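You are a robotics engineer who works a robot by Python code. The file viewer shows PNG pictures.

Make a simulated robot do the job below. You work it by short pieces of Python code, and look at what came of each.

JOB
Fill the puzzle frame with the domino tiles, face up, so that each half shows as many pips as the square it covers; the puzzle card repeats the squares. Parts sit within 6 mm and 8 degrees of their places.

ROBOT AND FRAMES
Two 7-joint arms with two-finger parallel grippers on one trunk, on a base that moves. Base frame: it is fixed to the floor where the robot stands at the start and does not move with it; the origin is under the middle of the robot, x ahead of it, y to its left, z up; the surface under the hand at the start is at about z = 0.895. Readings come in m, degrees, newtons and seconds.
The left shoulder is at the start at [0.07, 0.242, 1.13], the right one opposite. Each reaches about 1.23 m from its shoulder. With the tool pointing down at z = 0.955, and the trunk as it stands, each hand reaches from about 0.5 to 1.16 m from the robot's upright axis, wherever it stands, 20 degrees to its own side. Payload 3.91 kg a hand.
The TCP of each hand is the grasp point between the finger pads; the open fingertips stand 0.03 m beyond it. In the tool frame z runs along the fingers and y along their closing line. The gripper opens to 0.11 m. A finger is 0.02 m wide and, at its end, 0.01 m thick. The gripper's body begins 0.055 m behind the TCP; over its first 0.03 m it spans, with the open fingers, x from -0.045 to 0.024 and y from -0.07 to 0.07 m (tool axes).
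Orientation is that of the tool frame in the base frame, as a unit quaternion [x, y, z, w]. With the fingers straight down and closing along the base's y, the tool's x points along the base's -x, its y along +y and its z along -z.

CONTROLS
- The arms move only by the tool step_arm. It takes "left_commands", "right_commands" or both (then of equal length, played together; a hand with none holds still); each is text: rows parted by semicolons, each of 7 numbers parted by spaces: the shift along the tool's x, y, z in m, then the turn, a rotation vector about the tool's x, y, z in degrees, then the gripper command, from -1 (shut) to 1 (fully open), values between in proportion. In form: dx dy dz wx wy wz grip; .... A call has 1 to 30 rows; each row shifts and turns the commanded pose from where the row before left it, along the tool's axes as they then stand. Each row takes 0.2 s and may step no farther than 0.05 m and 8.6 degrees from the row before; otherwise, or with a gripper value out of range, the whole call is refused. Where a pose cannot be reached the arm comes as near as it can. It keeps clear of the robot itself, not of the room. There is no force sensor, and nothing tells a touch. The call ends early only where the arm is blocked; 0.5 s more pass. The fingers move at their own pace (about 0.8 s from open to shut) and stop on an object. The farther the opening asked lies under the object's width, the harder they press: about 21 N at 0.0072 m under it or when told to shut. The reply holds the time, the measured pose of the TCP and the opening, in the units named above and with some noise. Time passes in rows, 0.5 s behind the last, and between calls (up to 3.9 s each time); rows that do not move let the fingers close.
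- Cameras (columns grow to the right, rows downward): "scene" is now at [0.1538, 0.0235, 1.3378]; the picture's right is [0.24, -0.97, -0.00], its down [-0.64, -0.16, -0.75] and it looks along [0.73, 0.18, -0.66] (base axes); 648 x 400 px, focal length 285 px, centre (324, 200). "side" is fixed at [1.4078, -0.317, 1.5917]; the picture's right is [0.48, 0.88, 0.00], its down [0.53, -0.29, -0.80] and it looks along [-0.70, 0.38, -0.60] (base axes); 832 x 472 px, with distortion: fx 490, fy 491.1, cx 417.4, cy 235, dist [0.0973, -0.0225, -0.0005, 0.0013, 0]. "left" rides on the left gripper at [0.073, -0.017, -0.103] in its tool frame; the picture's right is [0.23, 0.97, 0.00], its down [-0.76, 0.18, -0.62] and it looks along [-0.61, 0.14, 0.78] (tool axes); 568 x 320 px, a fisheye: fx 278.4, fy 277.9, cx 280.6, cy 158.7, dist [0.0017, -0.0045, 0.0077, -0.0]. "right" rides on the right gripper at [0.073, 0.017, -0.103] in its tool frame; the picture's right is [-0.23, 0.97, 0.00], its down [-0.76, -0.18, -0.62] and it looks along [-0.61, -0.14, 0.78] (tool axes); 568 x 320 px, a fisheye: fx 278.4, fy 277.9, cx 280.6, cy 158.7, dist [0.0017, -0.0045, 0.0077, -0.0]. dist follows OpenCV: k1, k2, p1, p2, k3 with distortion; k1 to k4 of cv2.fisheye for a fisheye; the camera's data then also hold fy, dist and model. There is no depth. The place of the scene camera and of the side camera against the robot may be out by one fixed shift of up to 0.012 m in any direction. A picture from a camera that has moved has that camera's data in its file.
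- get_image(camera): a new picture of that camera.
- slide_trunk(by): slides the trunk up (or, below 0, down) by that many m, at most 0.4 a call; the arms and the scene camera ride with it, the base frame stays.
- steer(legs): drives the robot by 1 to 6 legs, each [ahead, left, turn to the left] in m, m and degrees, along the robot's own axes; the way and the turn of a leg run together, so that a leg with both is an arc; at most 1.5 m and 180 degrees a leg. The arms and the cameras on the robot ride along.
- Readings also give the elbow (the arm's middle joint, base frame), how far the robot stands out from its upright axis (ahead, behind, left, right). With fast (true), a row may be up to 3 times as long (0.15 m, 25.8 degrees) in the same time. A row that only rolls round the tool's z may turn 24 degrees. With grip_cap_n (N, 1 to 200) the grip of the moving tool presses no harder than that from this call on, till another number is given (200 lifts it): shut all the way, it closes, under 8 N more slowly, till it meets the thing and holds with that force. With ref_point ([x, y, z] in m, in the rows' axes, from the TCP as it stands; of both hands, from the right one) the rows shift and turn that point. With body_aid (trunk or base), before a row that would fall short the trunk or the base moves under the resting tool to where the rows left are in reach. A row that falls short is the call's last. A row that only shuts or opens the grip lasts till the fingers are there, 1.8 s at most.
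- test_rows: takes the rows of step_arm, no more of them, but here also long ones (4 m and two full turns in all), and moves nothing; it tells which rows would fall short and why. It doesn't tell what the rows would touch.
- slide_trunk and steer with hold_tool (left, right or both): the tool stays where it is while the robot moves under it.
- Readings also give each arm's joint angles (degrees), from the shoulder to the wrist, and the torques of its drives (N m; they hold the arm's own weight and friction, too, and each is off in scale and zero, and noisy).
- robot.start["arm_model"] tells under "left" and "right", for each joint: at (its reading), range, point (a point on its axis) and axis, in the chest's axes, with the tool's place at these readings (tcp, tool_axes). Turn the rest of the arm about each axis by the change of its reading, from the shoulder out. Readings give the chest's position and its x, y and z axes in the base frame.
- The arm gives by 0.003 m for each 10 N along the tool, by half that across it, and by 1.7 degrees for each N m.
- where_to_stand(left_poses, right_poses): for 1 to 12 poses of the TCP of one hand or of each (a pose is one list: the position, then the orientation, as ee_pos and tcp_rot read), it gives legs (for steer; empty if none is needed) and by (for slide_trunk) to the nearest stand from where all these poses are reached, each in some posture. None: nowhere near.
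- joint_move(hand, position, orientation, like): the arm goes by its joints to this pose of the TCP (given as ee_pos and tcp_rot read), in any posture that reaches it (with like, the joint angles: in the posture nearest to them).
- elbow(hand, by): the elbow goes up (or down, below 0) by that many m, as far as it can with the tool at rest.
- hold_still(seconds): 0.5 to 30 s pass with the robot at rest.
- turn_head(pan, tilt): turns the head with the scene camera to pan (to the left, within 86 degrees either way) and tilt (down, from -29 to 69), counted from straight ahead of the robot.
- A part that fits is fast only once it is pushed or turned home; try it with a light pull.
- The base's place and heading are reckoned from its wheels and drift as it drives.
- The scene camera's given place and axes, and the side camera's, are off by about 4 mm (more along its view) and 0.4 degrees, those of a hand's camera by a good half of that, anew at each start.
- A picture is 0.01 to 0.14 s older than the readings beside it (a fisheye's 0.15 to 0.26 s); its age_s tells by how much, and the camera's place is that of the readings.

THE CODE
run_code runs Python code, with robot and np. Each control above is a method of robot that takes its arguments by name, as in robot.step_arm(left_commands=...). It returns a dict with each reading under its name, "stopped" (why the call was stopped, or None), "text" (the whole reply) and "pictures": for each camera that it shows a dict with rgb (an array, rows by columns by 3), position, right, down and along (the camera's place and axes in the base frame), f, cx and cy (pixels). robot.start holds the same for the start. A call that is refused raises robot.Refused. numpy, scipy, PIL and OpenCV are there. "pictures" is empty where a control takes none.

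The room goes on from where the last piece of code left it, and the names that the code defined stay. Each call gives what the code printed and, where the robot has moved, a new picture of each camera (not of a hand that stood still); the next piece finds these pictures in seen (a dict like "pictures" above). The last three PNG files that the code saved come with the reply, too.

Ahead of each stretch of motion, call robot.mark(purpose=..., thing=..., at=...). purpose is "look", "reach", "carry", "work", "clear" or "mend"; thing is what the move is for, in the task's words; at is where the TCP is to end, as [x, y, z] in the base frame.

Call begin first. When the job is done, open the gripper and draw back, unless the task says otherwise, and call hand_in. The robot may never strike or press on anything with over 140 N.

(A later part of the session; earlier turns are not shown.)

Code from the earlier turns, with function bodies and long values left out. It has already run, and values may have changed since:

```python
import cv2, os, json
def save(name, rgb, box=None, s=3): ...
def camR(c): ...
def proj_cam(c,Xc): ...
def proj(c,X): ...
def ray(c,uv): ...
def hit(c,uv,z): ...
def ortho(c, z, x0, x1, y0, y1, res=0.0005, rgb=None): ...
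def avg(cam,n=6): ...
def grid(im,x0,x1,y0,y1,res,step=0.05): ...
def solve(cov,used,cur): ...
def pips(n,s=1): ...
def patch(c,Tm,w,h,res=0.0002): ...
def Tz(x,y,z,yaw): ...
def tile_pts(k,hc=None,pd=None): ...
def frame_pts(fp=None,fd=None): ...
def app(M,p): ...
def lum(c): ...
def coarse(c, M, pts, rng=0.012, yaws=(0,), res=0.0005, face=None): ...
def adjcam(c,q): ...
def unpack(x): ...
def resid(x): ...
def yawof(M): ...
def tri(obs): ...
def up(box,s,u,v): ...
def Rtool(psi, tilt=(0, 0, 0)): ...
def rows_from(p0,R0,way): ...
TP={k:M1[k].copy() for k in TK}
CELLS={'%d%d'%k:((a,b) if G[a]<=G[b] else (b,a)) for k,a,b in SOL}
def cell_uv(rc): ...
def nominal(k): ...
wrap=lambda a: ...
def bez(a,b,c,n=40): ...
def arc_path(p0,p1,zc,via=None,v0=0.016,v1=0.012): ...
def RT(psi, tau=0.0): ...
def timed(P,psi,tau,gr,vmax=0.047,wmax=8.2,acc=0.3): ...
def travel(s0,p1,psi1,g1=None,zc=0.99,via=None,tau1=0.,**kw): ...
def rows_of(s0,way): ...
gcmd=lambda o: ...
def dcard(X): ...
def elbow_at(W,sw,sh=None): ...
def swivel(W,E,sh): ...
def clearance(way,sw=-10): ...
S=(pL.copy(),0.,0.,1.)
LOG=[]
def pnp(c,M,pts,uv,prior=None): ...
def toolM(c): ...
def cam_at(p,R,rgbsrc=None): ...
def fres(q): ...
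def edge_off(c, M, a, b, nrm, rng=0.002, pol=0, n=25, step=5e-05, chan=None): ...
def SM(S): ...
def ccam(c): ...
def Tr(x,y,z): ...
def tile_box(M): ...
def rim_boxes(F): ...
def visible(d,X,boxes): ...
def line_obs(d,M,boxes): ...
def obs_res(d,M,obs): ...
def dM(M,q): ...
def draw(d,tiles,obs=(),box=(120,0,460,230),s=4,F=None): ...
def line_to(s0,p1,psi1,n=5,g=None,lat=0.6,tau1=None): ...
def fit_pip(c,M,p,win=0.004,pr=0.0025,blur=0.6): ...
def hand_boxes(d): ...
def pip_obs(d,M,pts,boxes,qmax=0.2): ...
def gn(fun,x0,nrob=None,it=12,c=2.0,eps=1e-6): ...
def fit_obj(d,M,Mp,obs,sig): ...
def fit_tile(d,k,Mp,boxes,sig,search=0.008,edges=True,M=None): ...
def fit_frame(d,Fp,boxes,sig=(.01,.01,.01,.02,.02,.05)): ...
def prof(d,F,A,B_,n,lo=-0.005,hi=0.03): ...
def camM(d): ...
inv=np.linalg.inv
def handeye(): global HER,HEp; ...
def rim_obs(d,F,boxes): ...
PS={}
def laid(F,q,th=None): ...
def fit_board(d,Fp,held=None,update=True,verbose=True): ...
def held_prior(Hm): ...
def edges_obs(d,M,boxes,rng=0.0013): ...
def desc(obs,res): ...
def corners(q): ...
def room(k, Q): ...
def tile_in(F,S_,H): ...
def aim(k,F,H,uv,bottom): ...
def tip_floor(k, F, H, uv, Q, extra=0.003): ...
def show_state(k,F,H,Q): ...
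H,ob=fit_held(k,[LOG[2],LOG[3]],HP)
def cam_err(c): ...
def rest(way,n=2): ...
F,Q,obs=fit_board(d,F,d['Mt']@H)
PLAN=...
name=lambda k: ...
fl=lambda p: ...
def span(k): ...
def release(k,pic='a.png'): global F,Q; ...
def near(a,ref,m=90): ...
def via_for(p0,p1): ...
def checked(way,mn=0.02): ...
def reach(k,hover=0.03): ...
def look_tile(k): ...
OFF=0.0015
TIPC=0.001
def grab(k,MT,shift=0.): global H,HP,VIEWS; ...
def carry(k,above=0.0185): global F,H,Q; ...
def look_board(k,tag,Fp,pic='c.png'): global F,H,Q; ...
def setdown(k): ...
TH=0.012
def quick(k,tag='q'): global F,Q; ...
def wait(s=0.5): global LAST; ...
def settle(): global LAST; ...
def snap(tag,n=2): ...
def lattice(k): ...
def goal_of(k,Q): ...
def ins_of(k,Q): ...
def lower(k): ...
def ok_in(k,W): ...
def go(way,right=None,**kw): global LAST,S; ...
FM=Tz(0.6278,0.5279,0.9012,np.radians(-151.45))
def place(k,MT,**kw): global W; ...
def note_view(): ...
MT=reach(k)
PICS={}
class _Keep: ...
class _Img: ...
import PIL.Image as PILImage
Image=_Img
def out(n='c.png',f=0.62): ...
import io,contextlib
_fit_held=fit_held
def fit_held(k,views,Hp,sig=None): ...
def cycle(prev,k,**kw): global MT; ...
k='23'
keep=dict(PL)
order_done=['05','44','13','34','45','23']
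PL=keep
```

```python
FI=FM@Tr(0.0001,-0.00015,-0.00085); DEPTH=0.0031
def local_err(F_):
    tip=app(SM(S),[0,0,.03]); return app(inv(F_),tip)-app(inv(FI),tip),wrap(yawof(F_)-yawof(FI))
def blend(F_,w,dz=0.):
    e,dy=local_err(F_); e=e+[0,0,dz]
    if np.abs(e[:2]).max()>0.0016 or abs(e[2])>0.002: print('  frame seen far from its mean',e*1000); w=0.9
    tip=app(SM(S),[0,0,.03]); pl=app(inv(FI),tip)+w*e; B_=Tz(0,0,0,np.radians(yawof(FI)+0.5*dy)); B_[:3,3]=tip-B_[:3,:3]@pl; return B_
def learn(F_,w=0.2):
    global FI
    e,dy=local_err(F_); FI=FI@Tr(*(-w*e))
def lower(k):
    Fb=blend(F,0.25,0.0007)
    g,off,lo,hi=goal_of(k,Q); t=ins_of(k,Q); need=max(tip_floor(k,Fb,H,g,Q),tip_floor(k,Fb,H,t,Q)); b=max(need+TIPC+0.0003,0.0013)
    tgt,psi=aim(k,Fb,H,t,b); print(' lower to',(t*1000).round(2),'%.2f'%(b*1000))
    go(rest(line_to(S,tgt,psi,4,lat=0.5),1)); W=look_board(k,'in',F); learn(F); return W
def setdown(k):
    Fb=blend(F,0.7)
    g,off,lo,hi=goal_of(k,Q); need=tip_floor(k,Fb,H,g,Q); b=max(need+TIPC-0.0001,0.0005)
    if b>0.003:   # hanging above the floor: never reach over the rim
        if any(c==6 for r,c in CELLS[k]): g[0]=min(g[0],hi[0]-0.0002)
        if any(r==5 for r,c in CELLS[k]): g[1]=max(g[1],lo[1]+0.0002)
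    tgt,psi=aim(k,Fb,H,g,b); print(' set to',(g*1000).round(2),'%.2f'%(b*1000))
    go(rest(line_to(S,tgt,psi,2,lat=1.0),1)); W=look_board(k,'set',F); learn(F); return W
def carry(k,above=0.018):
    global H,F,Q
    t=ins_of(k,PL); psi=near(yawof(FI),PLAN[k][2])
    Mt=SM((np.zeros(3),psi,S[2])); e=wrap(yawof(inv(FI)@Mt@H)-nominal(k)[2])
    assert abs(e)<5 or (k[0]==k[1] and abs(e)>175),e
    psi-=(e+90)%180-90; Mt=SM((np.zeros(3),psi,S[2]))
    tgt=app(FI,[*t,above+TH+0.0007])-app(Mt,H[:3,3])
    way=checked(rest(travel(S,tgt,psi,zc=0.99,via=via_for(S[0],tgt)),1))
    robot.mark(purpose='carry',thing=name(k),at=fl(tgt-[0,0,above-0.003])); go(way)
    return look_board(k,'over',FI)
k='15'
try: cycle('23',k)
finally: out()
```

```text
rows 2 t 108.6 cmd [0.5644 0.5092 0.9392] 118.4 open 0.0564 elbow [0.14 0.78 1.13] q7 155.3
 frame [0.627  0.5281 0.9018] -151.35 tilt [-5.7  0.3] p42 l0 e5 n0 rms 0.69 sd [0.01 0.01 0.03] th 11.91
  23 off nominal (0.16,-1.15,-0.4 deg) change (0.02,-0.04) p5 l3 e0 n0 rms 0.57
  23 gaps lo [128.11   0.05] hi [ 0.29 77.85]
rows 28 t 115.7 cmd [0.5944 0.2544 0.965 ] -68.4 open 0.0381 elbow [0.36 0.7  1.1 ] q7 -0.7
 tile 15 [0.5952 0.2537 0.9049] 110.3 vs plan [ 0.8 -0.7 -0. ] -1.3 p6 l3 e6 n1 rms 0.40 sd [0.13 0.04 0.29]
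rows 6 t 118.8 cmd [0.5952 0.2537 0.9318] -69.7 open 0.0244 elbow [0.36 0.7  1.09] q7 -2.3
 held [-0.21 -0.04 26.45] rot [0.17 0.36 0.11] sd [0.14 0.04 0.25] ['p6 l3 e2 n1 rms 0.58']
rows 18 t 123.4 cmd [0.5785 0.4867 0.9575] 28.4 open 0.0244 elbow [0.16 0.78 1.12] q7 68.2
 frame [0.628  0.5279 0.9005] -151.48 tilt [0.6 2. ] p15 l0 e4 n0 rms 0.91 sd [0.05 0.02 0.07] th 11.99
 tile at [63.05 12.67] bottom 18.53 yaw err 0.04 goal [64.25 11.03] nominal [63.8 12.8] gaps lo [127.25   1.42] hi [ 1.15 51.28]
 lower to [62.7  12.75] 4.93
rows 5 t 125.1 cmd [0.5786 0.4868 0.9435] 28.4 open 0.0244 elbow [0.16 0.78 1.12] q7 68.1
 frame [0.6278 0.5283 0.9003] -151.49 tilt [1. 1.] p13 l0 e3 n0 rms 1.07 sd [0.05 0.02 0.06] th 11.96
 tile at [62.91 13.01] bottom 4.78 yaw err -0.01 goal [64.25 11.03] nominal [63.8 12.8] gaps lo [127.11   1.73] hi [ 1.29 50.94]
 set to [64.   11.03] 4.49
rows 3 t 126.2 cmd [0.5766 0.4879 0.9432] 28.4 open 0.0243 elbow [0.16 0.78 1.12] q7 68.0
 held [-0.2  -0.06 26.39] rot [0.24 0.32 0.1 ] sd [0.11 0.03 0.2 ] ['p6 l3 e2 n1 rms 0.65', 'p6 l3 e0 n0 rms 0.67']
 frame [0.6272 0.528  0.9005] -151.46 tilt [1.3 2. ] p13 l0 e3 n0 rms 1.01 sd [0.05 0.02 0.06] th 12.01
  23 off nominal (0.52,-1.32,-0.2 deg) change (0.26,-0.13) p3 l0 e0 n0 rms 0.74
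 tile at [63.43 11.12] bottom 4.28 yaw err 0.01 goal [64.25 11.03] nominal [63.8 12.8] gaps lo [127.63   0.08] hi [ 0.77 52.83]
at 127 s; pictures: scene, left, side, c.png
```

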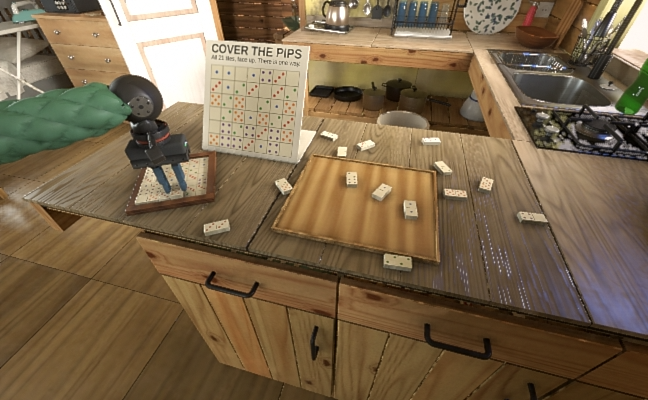

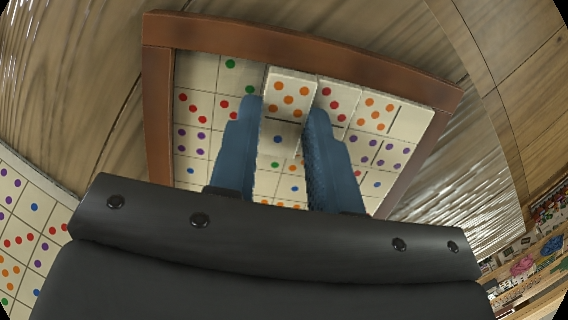

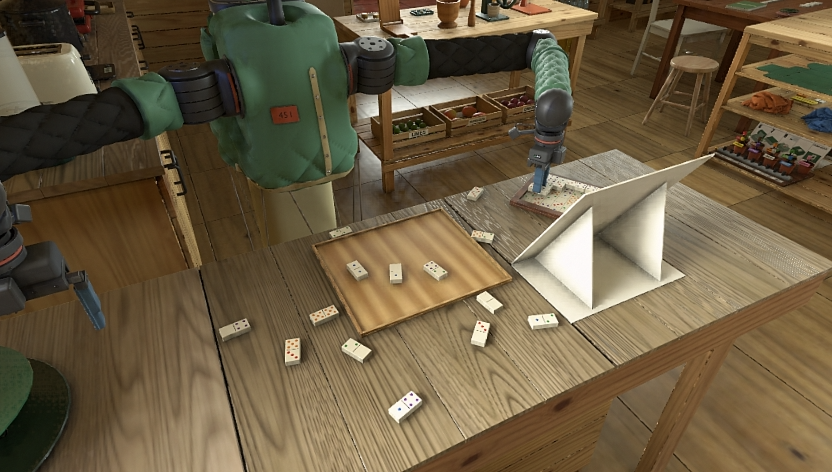

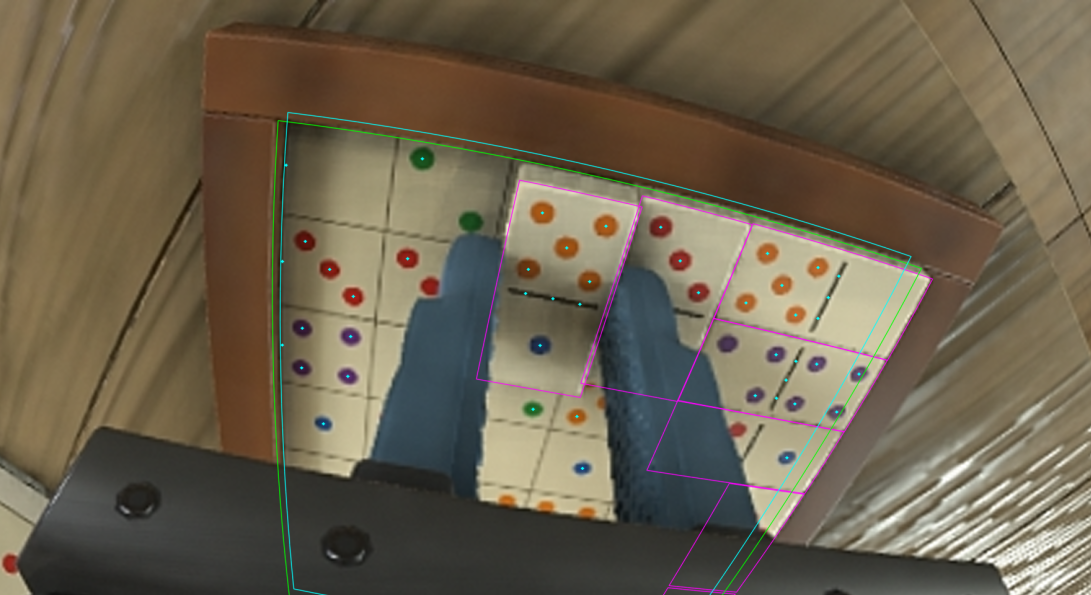

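```python
k='02'
try: cycle('15',k)
finally: out('a.png',0.55); out()
```

```text
rows 2 t 127.5 cmd [0.5766 0.4879 0.9432] 28.4 open 0.0313 elbow [0.16 0.78 1.12] q7 68.0
 frame [0.6272 0.5282 0.9005] -151.51 tilt [0.7 3.1] p10 l0 e3 n0 rms 0.93 sd [0.05 0.02 0.07] th 11.99
  15 off nominal (-0.50,-0.65,-0.6 deg) change (-0.19,0.98) p6 l3 e0 n0 rms 0.66
  15 gaps lo [127.45   1.05] hi [ 0.95 51.85]
rows 20 t 133.1 cmd [ 0.8397 -0.1404  0.9653] 27.6 open 0.0376 elbow [0.61 0.31 1.12] q7 95.8
 tile 02 [ 0.8412 -0.1404  0.905 ] -153.3 vs plan [ 1.5 -0.1 -0.3] -0.9 p2 l3 e6 n2 rms 0.28 sd [0.17 0.07 0.4 ]
rows 6 t 136.4 cmd [ 0.8412 -0.1404  0.9319] 26.7 open 0.0242 elbow [0.61 0.31 1.09] q7 94.6
 held [ 0.06 -0.07 27.09] rot [ 0.03  0.09 -0.06] sd [0.18 0.07 0.32] ['p2 l3 e2 n2 rms 0.51']
rows 20 t 141.4 cmd [0.5858 0.4477 0.9582] -61.4 open 0.0242 elbow [0.19 0.77 1.12] q7 -16.7
 frame [0.6272 0.5281 0.9005] -151.62 tilt [-0.3  1.2] p45 l0 e9 n0 rms 0.67 sd [0.03 0.02 0.05] th 11.91
 tile at [74.72 51.  ] bottom 18.52 yaw err 0.15 goal [76.77 50.5 ] nominal [76.5 51. ] gaps lo [151.42   1.45] hi [1.98 0.45]
 lower to [75.2 50.5] 1.30
rows 5 t 143.0 cmd [0.5856 0.4478 0.9407] -61.5 open 0.0242 elbow [0.19 0.77 1.12] q7 -16.9
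 frame [0.6275 0.5272 0.9004] -151.71 tilt [-0.4  1.6] p45 l0 e9 n0 rms 0.63 sd [0.03 0.01 0.04] th 11.89
 tile at [74.62 50.08] bottom 1.07 yaw err 0.20 goal [76.77 50.5 ] nominal [76.5 51. ] gaps lo [151.32   0.53] hi [2.08 1.37]
 set to [76.77 50.5 ] 0.90
rows 3 t 144.5 cmd [0.584  0.4465 0.9405] -61.5 open 0.0242 elbow [0.19 0.77 1.11] q7 -16.7
 held [ 0.04 -0.07 27.1 ] rot [ 0.05  0.11 -0.06] sd [0.16 0.06 0.3 ] ['p2 l3 e2 n2 rms 0.54', 'p2 l3 e0 n0 rms 0.28']
 frame [0.6275 0.5273 0.9002] -151.77 tilt [-0.8  1.8] p45 l0 e9 n0 rms 0.63 sd [0.03 0.01 0.04] th 11.92
 tile at [76.58 50.59] bottom 1.18 yaw err 0.18 goal [76.77 50.5 ] nominal [76.5 51. ] gaps lo [153.28   1.03] hi [0.12 0.86]
at 145 s; pictures: scene, left, side, a.png, c.png
```

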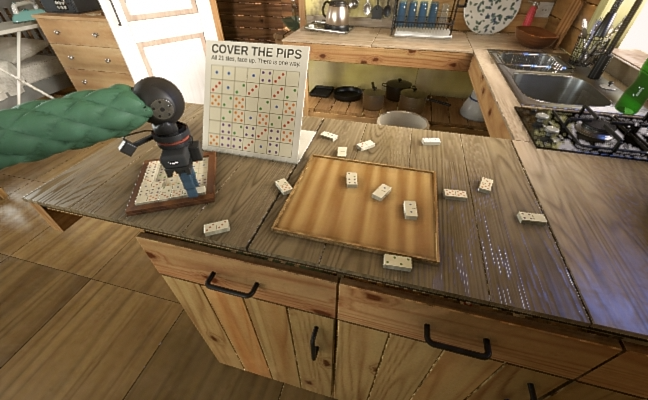

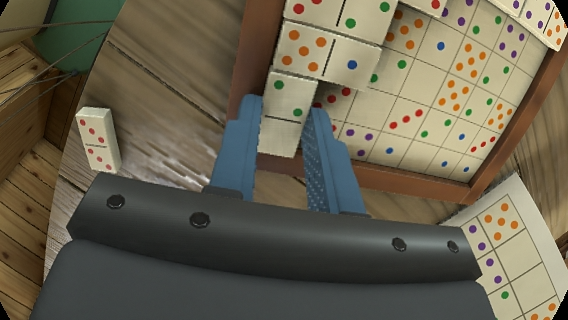

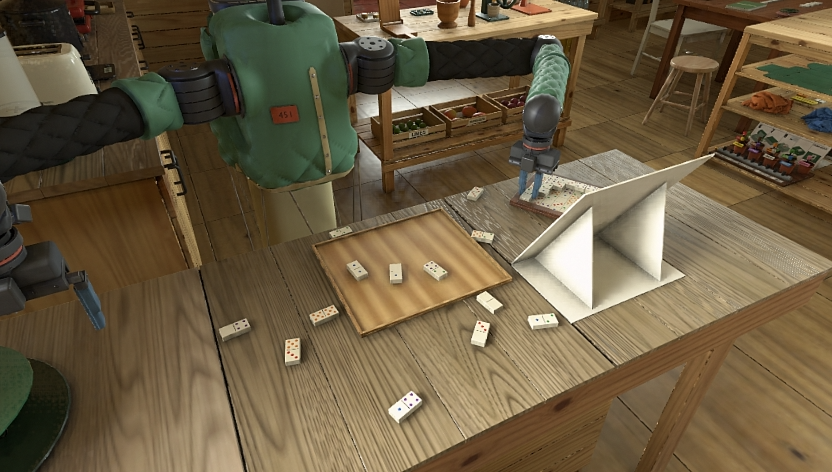

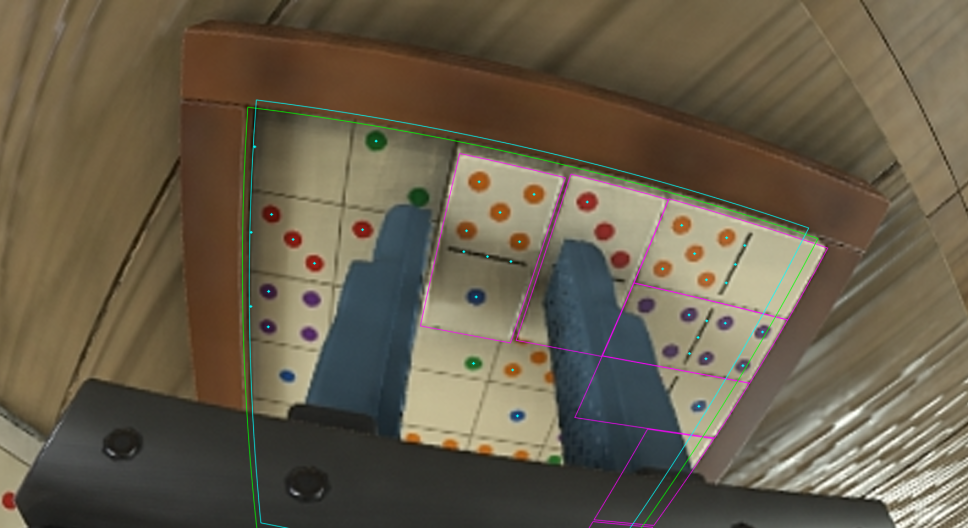

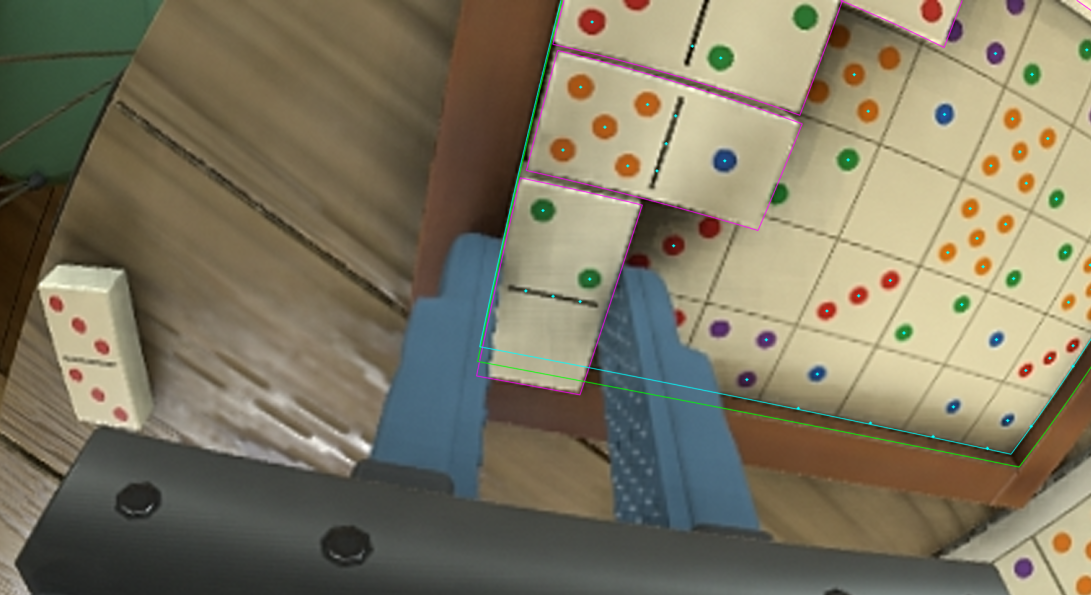

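```python
def slide_to(k,g,b=None):
    W=tile_in(F,S,H); b=W[2,3]-TH if b is None else b
    tgt,psi=aim(k,F,H,g,b); go(rest(line_to(S,tgt,S[1],2,lat=1.0),1))
    for j in PS: PS[j]=max(PS[j],0.00029)
    return look_board(k,'set',F)
print({j:((PL[j][:2]-lattice(j))*1000).round(2).tolist() for j in PL})
W=slide_to('02',np.array([0.07655,lattice('02')[1]]),0.0008)
print({j:((PL[j][:2]-lattice(j))*1000).round(2).tolist() for j in PL}); out()
```

```text
{'05': [0.24, -0.04], '44': [0.3, -0.02], '13': [0.34, -0.02], '34': [0.15, 0.11], '45': [-0.94, -0.0], '23': [-0.13, -0.16], '15': [-1.12, 1.03]}
rows 3 t 145.7 cmd [0.5831 0.4483 0.9401] -61.5 open 0.0242 elbow [0.19 0.77 1.12] q7 -16.9
 held [ 0.03 -0.07 27.11] rot [ 0.05  0.11 -0.07] sd [0.16 0.06 0.3 ] ['p2 l3 e2 n2 rms 0.54', 'p2 l3 e0 n0 rms 0.30']
 frame [0.627  0.5276 0.9006] -151.78 tilt [-0.8  1.5] p44 l0 e9 n0 rms 0.69 sd [0.03 0.01 0.04] th 11.89
  15 off nominal (-0.64,-1.09,-0.7 deg) change (-0.02,-0.40) p6 l3 e0 n0 rms 0.45
 tile at [76.25 49.11] bottom 0.40 yaw err 0.17 goal [76.77 50.3 ] nominal [76.5 51. ] gaps lo [152.95  -0.05] hi [0.45 2.34]
{'05': [0.24, -0.04], '44': [0.3, -0.02], '13': [0.34, -0.02], '34': [0.15, 0.11], '45': [-0.94, 0.0], '23': [-0.11, -0.17], '15': [-1.14, 0.63]}
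at 146 s; pictures: scene, side, c.png
```

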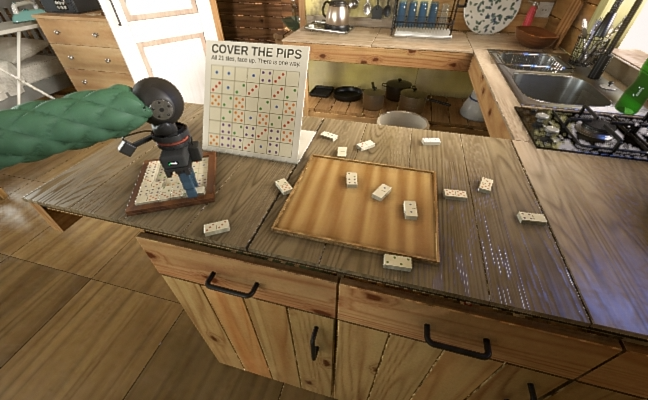

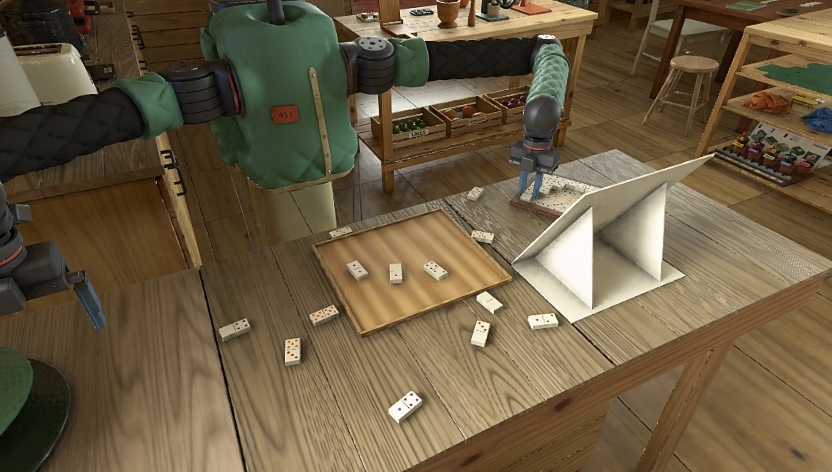

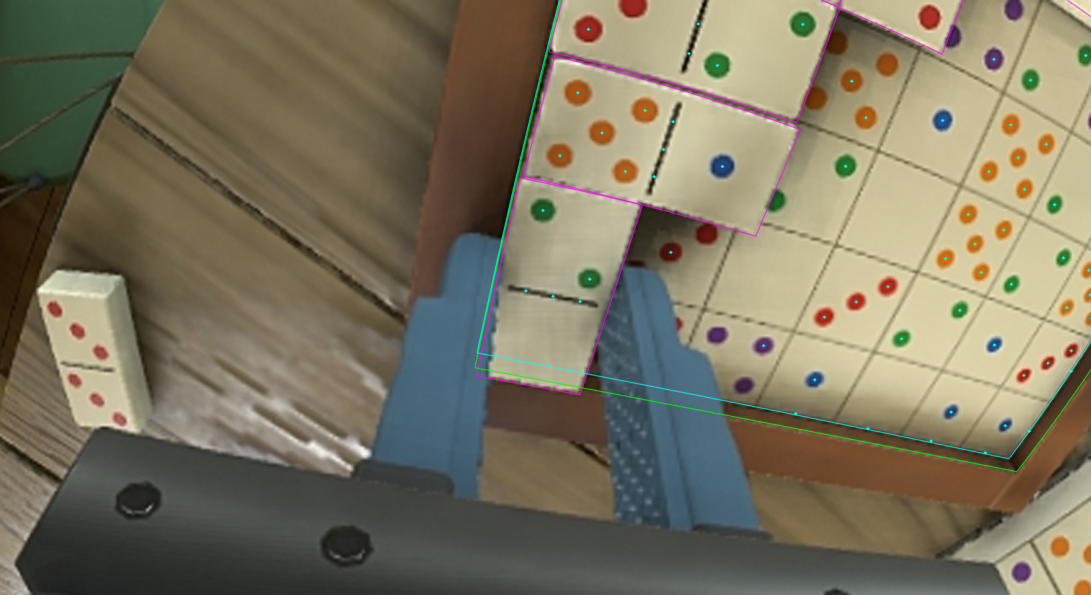

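```python
def closed(k): return [any(c==0 for r,c in CELLS[k]),any(r==0 for r,c in CELLS[k])]
def tight(k,Q):
    lo,hi=room(k,Q); return [cl and hi[a]-lo[a]<0.0028 for a,cl in enumerate(closed(k))]
def goal_of(k,Q):
    lo,hi=room(k,Q); la=lattice(k); off=np.array([-OFF,OFF]); cl=closed(k); tg=tight(k,Q)
    g=np.array([np.clip(la[0],hi[0]-0.00005,hi[0]+0.0013),np.clip(la[1],lo[1]-0.0013,lo[1]+0.00005)])
    for a,s_ in((0,-1),(1,1)):
        if tg[a]: g[a]+=s_*0.0005
        elif cl[a]: g[a]=(lo[a]+hi[a])/2; off[a]=0
    return g,off,lo,hi
def ins_h(k,Fb,Q):
    g=goal_of(k,Q)[0]; t=ins_of(k,Q); need=max(tip_floor(k,Fb,H,g,Q),tip_floor(k,Fb,H,t,Q))
    return max(need+TIPC+0.0003,0.0013,0.0078*any(tight(k,Q)))
def lower(k):
    global AIMED
    Fb=blend(F,0.25,0.0007); t=ins_of(k,Q); b=ins_h(k,Fb,Q); AIMED=np.r_[t,b]
    tgt,psi=aim(k,Fb,H,t,b); print(' lower to',(t*1000).round(2),'%.2f'%(b*1000))
    go(rest(line_to(S,tgt,psi,4,lat=0.5),1)); W=look_board(k,'in',F); learn(F); return W
def ok_in(k,W): return np.abs(W[:2,3]-AIMED[:2]).max()<0.0013 and abs(W[2,3]-TH-AIMED[2])<0.0014
def setdown(k):
    global GOAL
    Fb=blend(F,0.7)
    g,off,lo,hi=goal_of(k,Q); need=tip_floor(k,Fb,H,g,Q); b=max(need+TIPC-0.0002,0.0005)
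    if b>0.003 or any(tight(k,Q)):   # hanging above the floor: never reach over the rim
        if any(c==6 for r,c in CELLS[k]): g[0]=min(g[0],hi[0]-0.0003)
        if any(r==5 for r,c in CELLS[k]): g[1]=max(g[1],lo[1]+0.0003)
    tgt,psi=aim(k,Fb,H,g,b); print(' set to',(g*1000).round(2),'%.2f'%(b*1000)); GOAL=g
    if any(tight(k,Q)):
        w1=line_to(S,np.r_[tgt[:2],S[0][2]],psi,2,lat=1.0); way=w1+line_to(w1[-1],tgt,psi,3)
    else: way=line_to(S,tgt,psi,2,lat=1.0)
    go(rest(way,1))
    for j in PS: PS[j]=max(PS[j],0.00029)
    W=look_board(k,'set',F); learn(F); return W
def release(k,pic='a.png'):
    global F,Q
    W=tile_in(F,S,H); PL[k]=np.array([W[0,3],W[1,3],np.radians(yawof(W))]); PS[k]=0.001
    robot.mark(purpose='clear',thing=name(k),at=fl(S[0]))
    go(rest([(*S[:3],gcmd(span(k)+(0.0036 if W[2,3]-TH>0.003 else 0.006)))],1))
    c=snap('free'+k); d=ccam(c); F,Q,obs=fit_board(d,F)
    M,ob,rs,sd=fit_tile(d,k,laid(F,PL[k]),hand_boxes(d),[.002,.002,.002,.05,.05,.05],search=0,edges=False); Wt=inv(F)@M
    lo,hi=room(k,PL); print(' ',k,'gaps lo',((PL[k][:2]-lo)*1000).round(2),'hi',((hi-PL[k][:2])*1000).round(2),'free fit: top %.1f (sd %.1f) tilt %.1f'%(Wt[2,3]*1000,sd[2]*1000,np.degrees(np.arccos(Wt[2,2]))))
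    Image.fromarray(draw(d,[laid(F,Q[j]) for j in Q],obs,(60,0,500,240),4,F)).save(pic)
    assert abs(Wt[2,3]-TH)<0.0008+2*sd[2],'tile may not lie flat'
def cycle(prev,k,**kw):
    global MT
    note_view(); release(prev)
    assert np.abs(PL[prev][:2]-nominal(prev)[:2]).max()<0.004,'laid tile off'
    MT=reach(k); place(k,MT,**kw)
k='33'
try: cycle('02',k)
finally: out()
```

```text
rows 2 t 147.2 cmd [0.5831 0.4483 0.9401] -61.5 open 0.0314 elbow [0.19 0.77 1.11] q7 -16.9
 frame [0.6272 0.5269 0.901 ] -151.79 tilt [-1.   2.2] p44 l0 e9 n0 rms 0.70 sd [0.03 0.01 0.04] th 11.87
  15 off nominal (-0.67,-1.59,-0.6 deg) change (-0.03,-0.50) p6 l3 e0 n0 rms 0.36
  02 off nominal (-0.42,-2.32,0.2 deg) change (-0.17,-0.42) p2 l3 e0 n0 rms 0.27
  02 gaps lo [152.78   0.02] hi [0.62 2.77] free fit: top 11.9 (sd 1.3) tilt 0.5
rows 9 t 149.9 cmd [0.499  0.3415 0.9649] -57.1 open 0.0385 elbow [0.22 0.76 1.12] q7 5.0
 tile 33 [0.4996 0.3411 0.9046] -57.3 vs plan [ 0.6 -0.4 -0.4] -0.2 p6 l3 e6 n2 rms 0.71 sd [0.13 0.04 0.3 ]
rows 6 t 153.2 cmd [0.4996 0.3411 0.9315] -57.3 open 0.0246 elbow [0.22 0.76 1.11] q7 4.1
 held [-0.32 -0.1  26.91] rot [0.1  0.2  0.17] sd [0.16 0.04 0.29] ['p6 l3 e2 n2 rms 0.57']
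rows 9 t 155.1 cmd [0.608  0.4602 0.958 ] -61.6 open 0.0246 elbow [0.2  0.77 1.12] q7 -19.0
 frame [0.6274 0.5267 0.8996] -151.88 tilt [3.7 3.8] p39 l0 e8 n0 rms 0.69 sd [0.03 0.02 0.06] th 11.86
 tile at [48.71 49.77] bottom 19.30 yaw err 0.45 goal [51.72 49.1 ] nominal [51. 51.] gaps lo [125.41   0.83] hi [2.32 1.68]
 lower to [49.52 50.45] 7.80
rows 5 t 156.7 cmd [0.6079 0.4599 0.9466] -61.9 open 0.0246 elbow [0.2  0.77 1.12] q7 -19.5
 frame [0.6272 0.5264 0.9004] -151.61 tilt [2.2 4.2] p38 l0 e8 n0 rms 0.65 sd [0.03 0.02 0.06] th 11.91
 tile at [48.75 49.67] bottom 7.18 yaw err -0.06 goal [51.72 49.1 ] nominal [51. 51.] gaps lo [125.45   0.74] hi [2.28 1.78]
 set to [51.72 49.1 ] 4.05
rows 6 t 158.8 cmd [0.6051 0.4593 0.9434] -61.7 open 0.0246 elbow [0.2  0.77 1.12] q7 -19.3
 held [-0.24 -0.11 26.77] rot [0.15 0.33 0.17] sd [0.13 0.03 0.24] ['p6 l3 e2 n2 rms 0.56', 'p6 l3 e0 n0 rms 0.32']
 frame [0.627  0.5272 0.9003] -151.46 tilt [2.1 4.3] p40 l0 e8 n0 rms 0.64 sd [0.03 0.01 0.06] th 11.88
  02 off nominal (0.07,-2.49,0.5 deg) change (0.49,-0.19) p1 l1 e0 n0 rms 0.21
 tile at [51.83 49.52] bottom 4.05 yaw err -0.08 goal [51.72 49.1 ] nominal [51. 51.] gaps lo [128.53   0.61] hi [-0.49  1.93]
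at 159 s; pictures: scene, left, side, c.png
```

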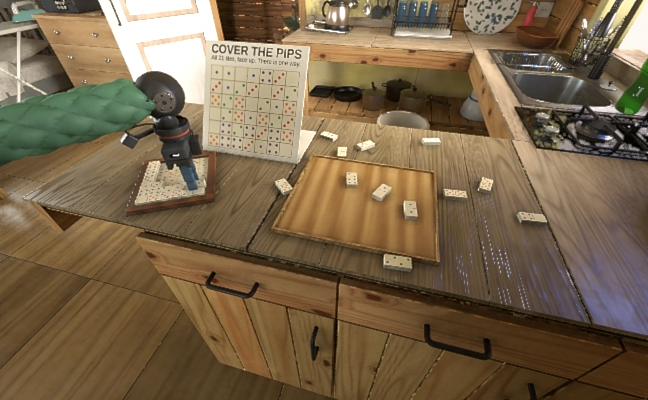

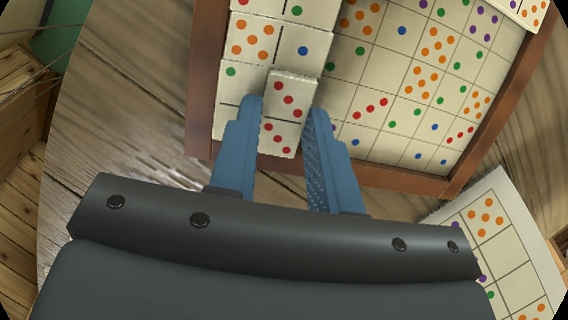

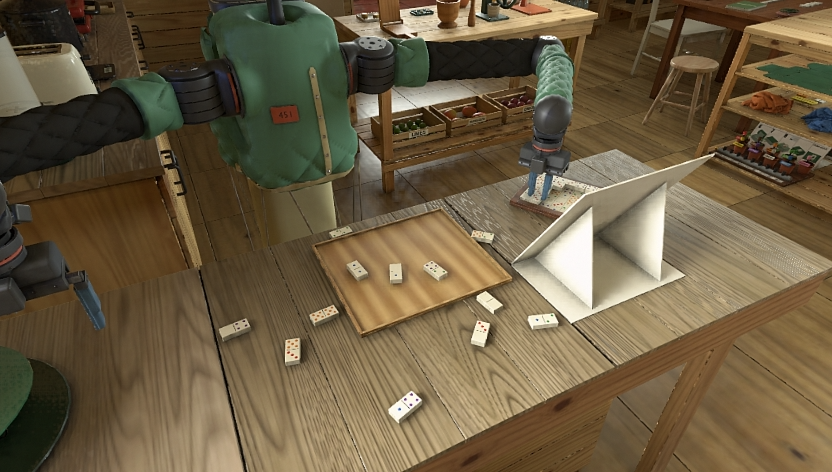

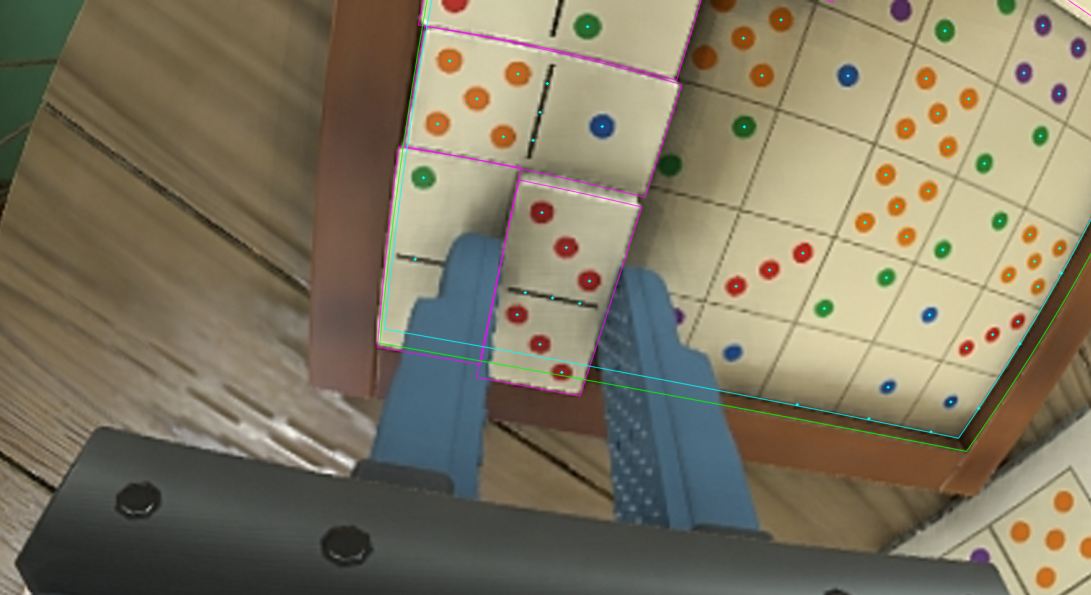

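```python
def reach(k,hover=0.03,extra=0.013,shift=0.):
    psi=near(yawof(TP[k]),PLAN[k][1]); tgt=app(TP[k],[shift,0,0])+[0,0,0.03+hover]
    way=checked(rest(travel(S,tgt,psi,gcmd(span(k)+extra),zc=0.99,via=via_for(S[0],tgt)),1))
    robot.mark(purpose='reach',thing=name(k),at=fl(tgt-[0,0,hover+DEPTH])); go(way)
    return look_tile(k)
def footprint(k,MT,shift=0.):
    d=ccam(LOG[-1]); M=MT[0]; p=patch(d,M,0.12,0.09,0.00015); o=LOG[-1]['open']/2
    for s_ in(-1,1):
        if PLAN[k][0]=='W': a,b=(shift-.01,s_*o),(shift+.01,s_*(o+.01))
        else: a,b=(s_*o,-.01),(s_*(o+.01),.01)
        f=lambda q:(int((q[0]+.06)/.00015),int((.045-q[1])/.00015)); cv2.rectangle(p,f(a),f(b),(255,0,255),1)
    PILImage.fromarray(p).save('b.png')
note_view(); release('33'); k='25'; MT=reach(k,extra=0.009,shift=-0.003); footprint(k,MT,-0.003)
```

```text
rows 2 t 160.6 cmd [0.6051 0.4593 0.9434] -61.7 open 0.0307 elbow [0.2  0.77 1.11] q7 -19.5
 frame [0.6272 0.5271 0.9009] -151.48 tilt [-2.3 -2.5] p40 l0 e8 n0 rms 0.60 sd [0.03 0.01 0.06] th 11.88
  33 off nominal (-2.62,-1.16,3.0 deg) change (-3.45,0.32) p1 l3 e0 n0 rms 0.11
  33 gaps lo [125.08   0.92] hi [2.96 1.61] free fit: top 12.5 (sd 0.4) tilt 6.1
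rows 19 t 166.0 cmd [0.6682 0.2522 0.9649] 45.2 open 0.0339 elbow [0.39 0.68 1.1 ] q7 107.5
 tile 25 [0.667  0.2485 0.9045] -135.3 vs plan [ 1.  -1.6 -0.4] -0.5 p7 l3 e6 n2 rms 0.43 sd [0.11 0.03 0.26]
at 166 s; pictures: scene, left, side, b.png
```

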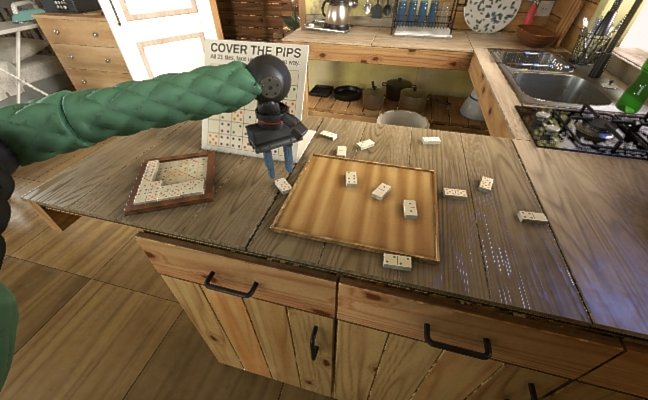

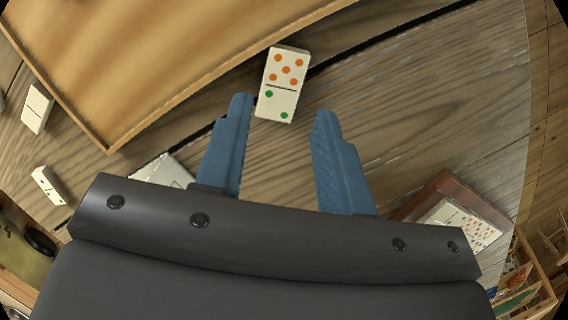

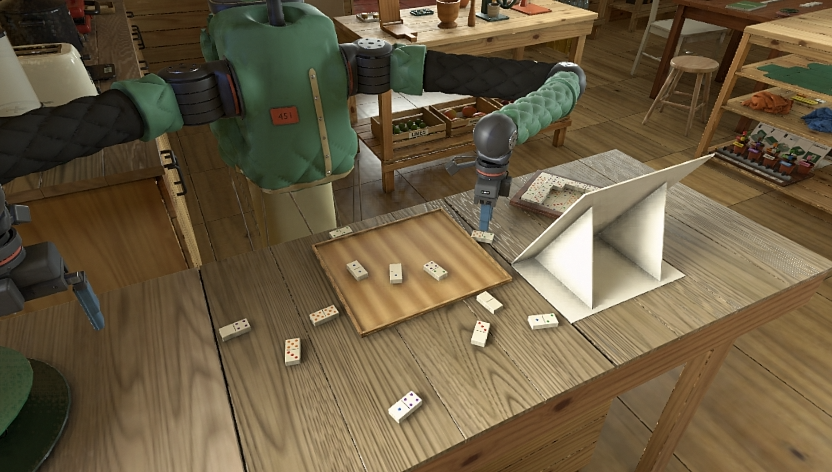

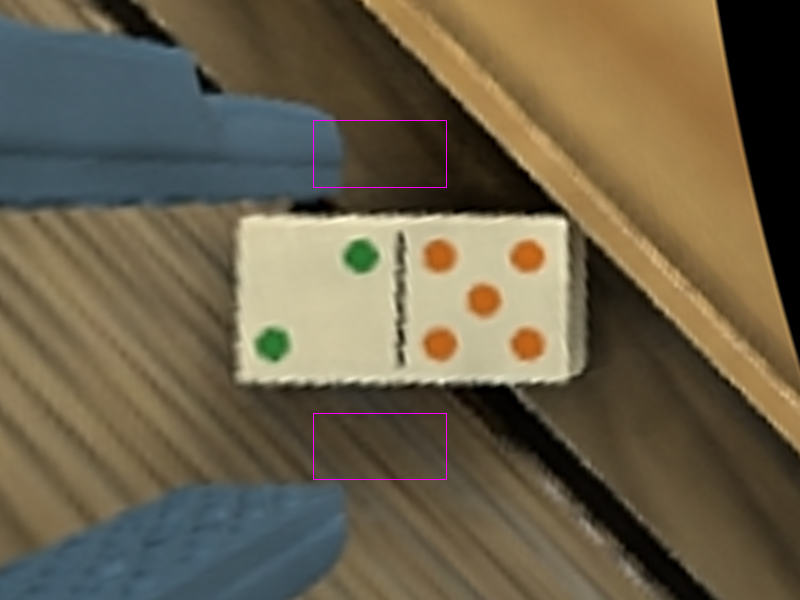

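```python
cf=[c_ for c_ in LOG if c_['tag']=='free33'][-1]; d=ccam(cf)
M,ob,rs,sd=fit_tile(d,'33',laid(F,PL['33']),hand_boxes(d),[.004,.004,.004,.2,.2,.1],search=0.005,edges=False); Wt=inv(F)@M
print(Wt,desc(ob,rs),sd*1000,yawof(Wt))
cs_=[c_ for c_ in LOG if c_['tag']=='set33'][-1]
PILImage.fromarray(np.hstack([draw(ccam(cs_),[],(),(190,20,380,200),4),draw(d,[M],ob,(190,20,380,200),4)])).save('a.png')
```

```text
[[ 0.009  -0.994  -0.1089  0.0471]
 [ 0.9999  0.0097 -0.0059  0.0494]
 [ 0.007  -0.1089  0.994   0.0125]
 [ 0.      0.      0.      1.    ]] p6 l3 e0 n0 rms 0.52 [0.2561 0.0652 0.462  7.0091 6.3855 1.5077] 89.48353265362483
at 166 s; pictures: a.png
```

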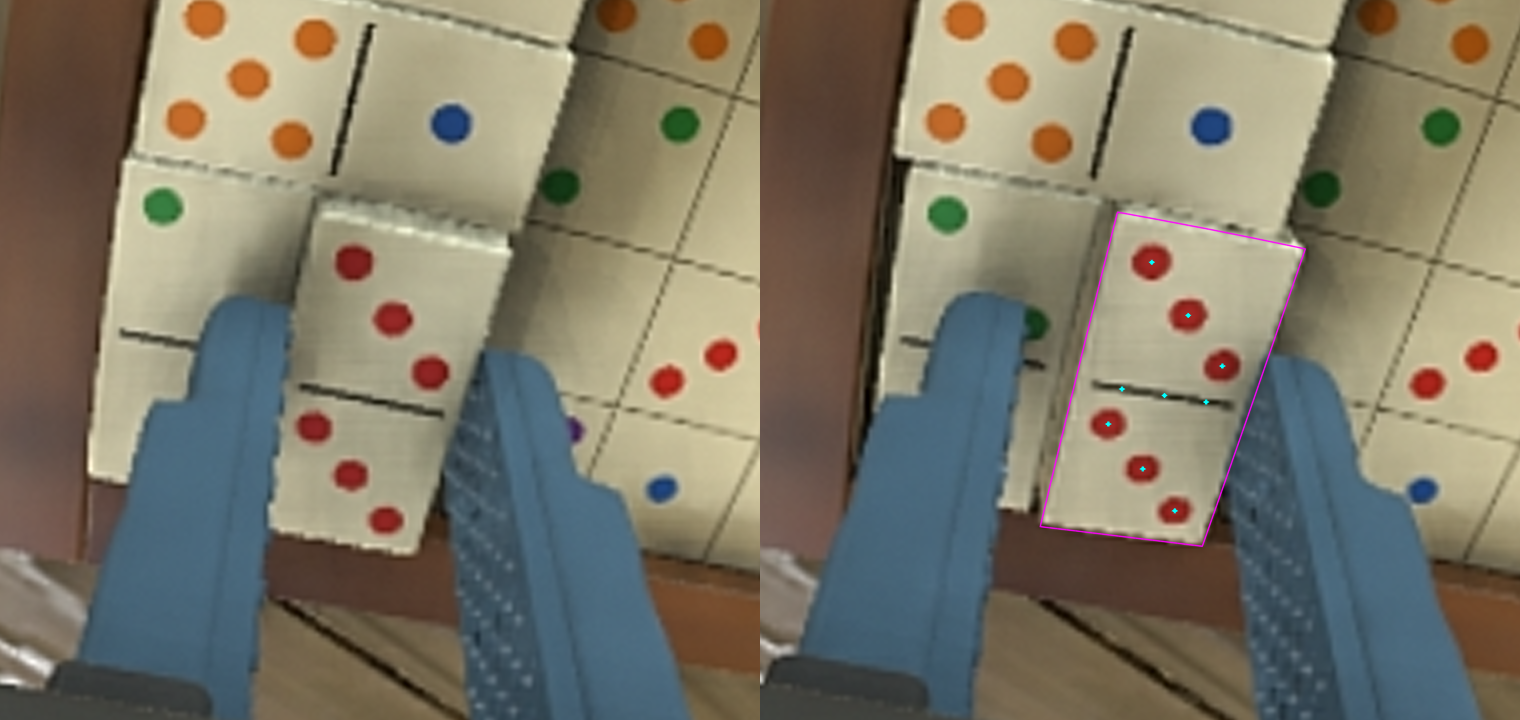

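```python
DEPTH=0.0027; TIPC=0.0021
PL['33']=np.array([0.0484,0.0494,PL['33'][2]-np.radians(3)]); PS['33']=0.002; PL['02']=PL['02']+[-0.0028,0,0]; PS['02']=0.002
grab(k,MT,shift=-0.003); W=carry(k)
d=ccam(LOG[-1])
for j in('33','02'):
    M,ob,rs,sd=fit_tile(d,j,laid(F,PL[j]),hand_boxes(d)+[tile_box(d['Mt']@H)],[.004,.004,.004,.2,.2,.1],search=0,edges=False); print(j,inv(F)@M,desc(ob,rs))
out('c.png',0.9)
```

```text
rows 6 t 168.8 cmd [0.6692 0.2506 0.9318] 44.7 open 0.0246 elbow [0.39 0.68 1.09] q7 106.9
 held [ 2.73 -0.   27.28] rot [ 0.1   0.17 -0.18] sd [0.13 0.04 0.24] ['p7 l3 e2 n2 rms 0.92']
rows 18 t 173.5 cmd [0.6075 0.5138 0.9584] -61.3 open 0.0245 elbow [0.17 0.77 1.12] q7 -25.2
 frame [0.6264 0.5273 0.9012] -151.30 tilt [-0.6 -1. ] p35 l0 e6 n0 rms 0.73 sd [0.03 0.02 0.06] th 11.91
  02 off nominal (-2.90,-2.16,-0.3 deg) change (-0.17,0.33) p2 l3 e0 n0 rms 0.33
 tile at [23.03 -0.02] bottom 18.10 yaw err -0.14 goal [26.67 -1.61] nominal [25.5  0. ] gaps lo [99.73  1.63] hi [ 2.39 51.47]
33 [[ 0.0007 -1.     -0.      0.0484]
 [ 1.      0.0007 -0.      0.0494]
 [ 0.     -0.      1.      0.012 ]
 [ 0.      0.      0.      1.    ]] p0 l0 e0 n0
02 [[-0.0015  1.      0.001   0.0736]
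 [-1.     -0.0015 -0.006   0.0489]
 [-0.006  -0.001   1.      0.0119]
 [ 0.      0.      0.      1.    ]] p2 l3 e0 n0 rms 0.18
at 174 s; pictures: scene, left, side, c.png
```

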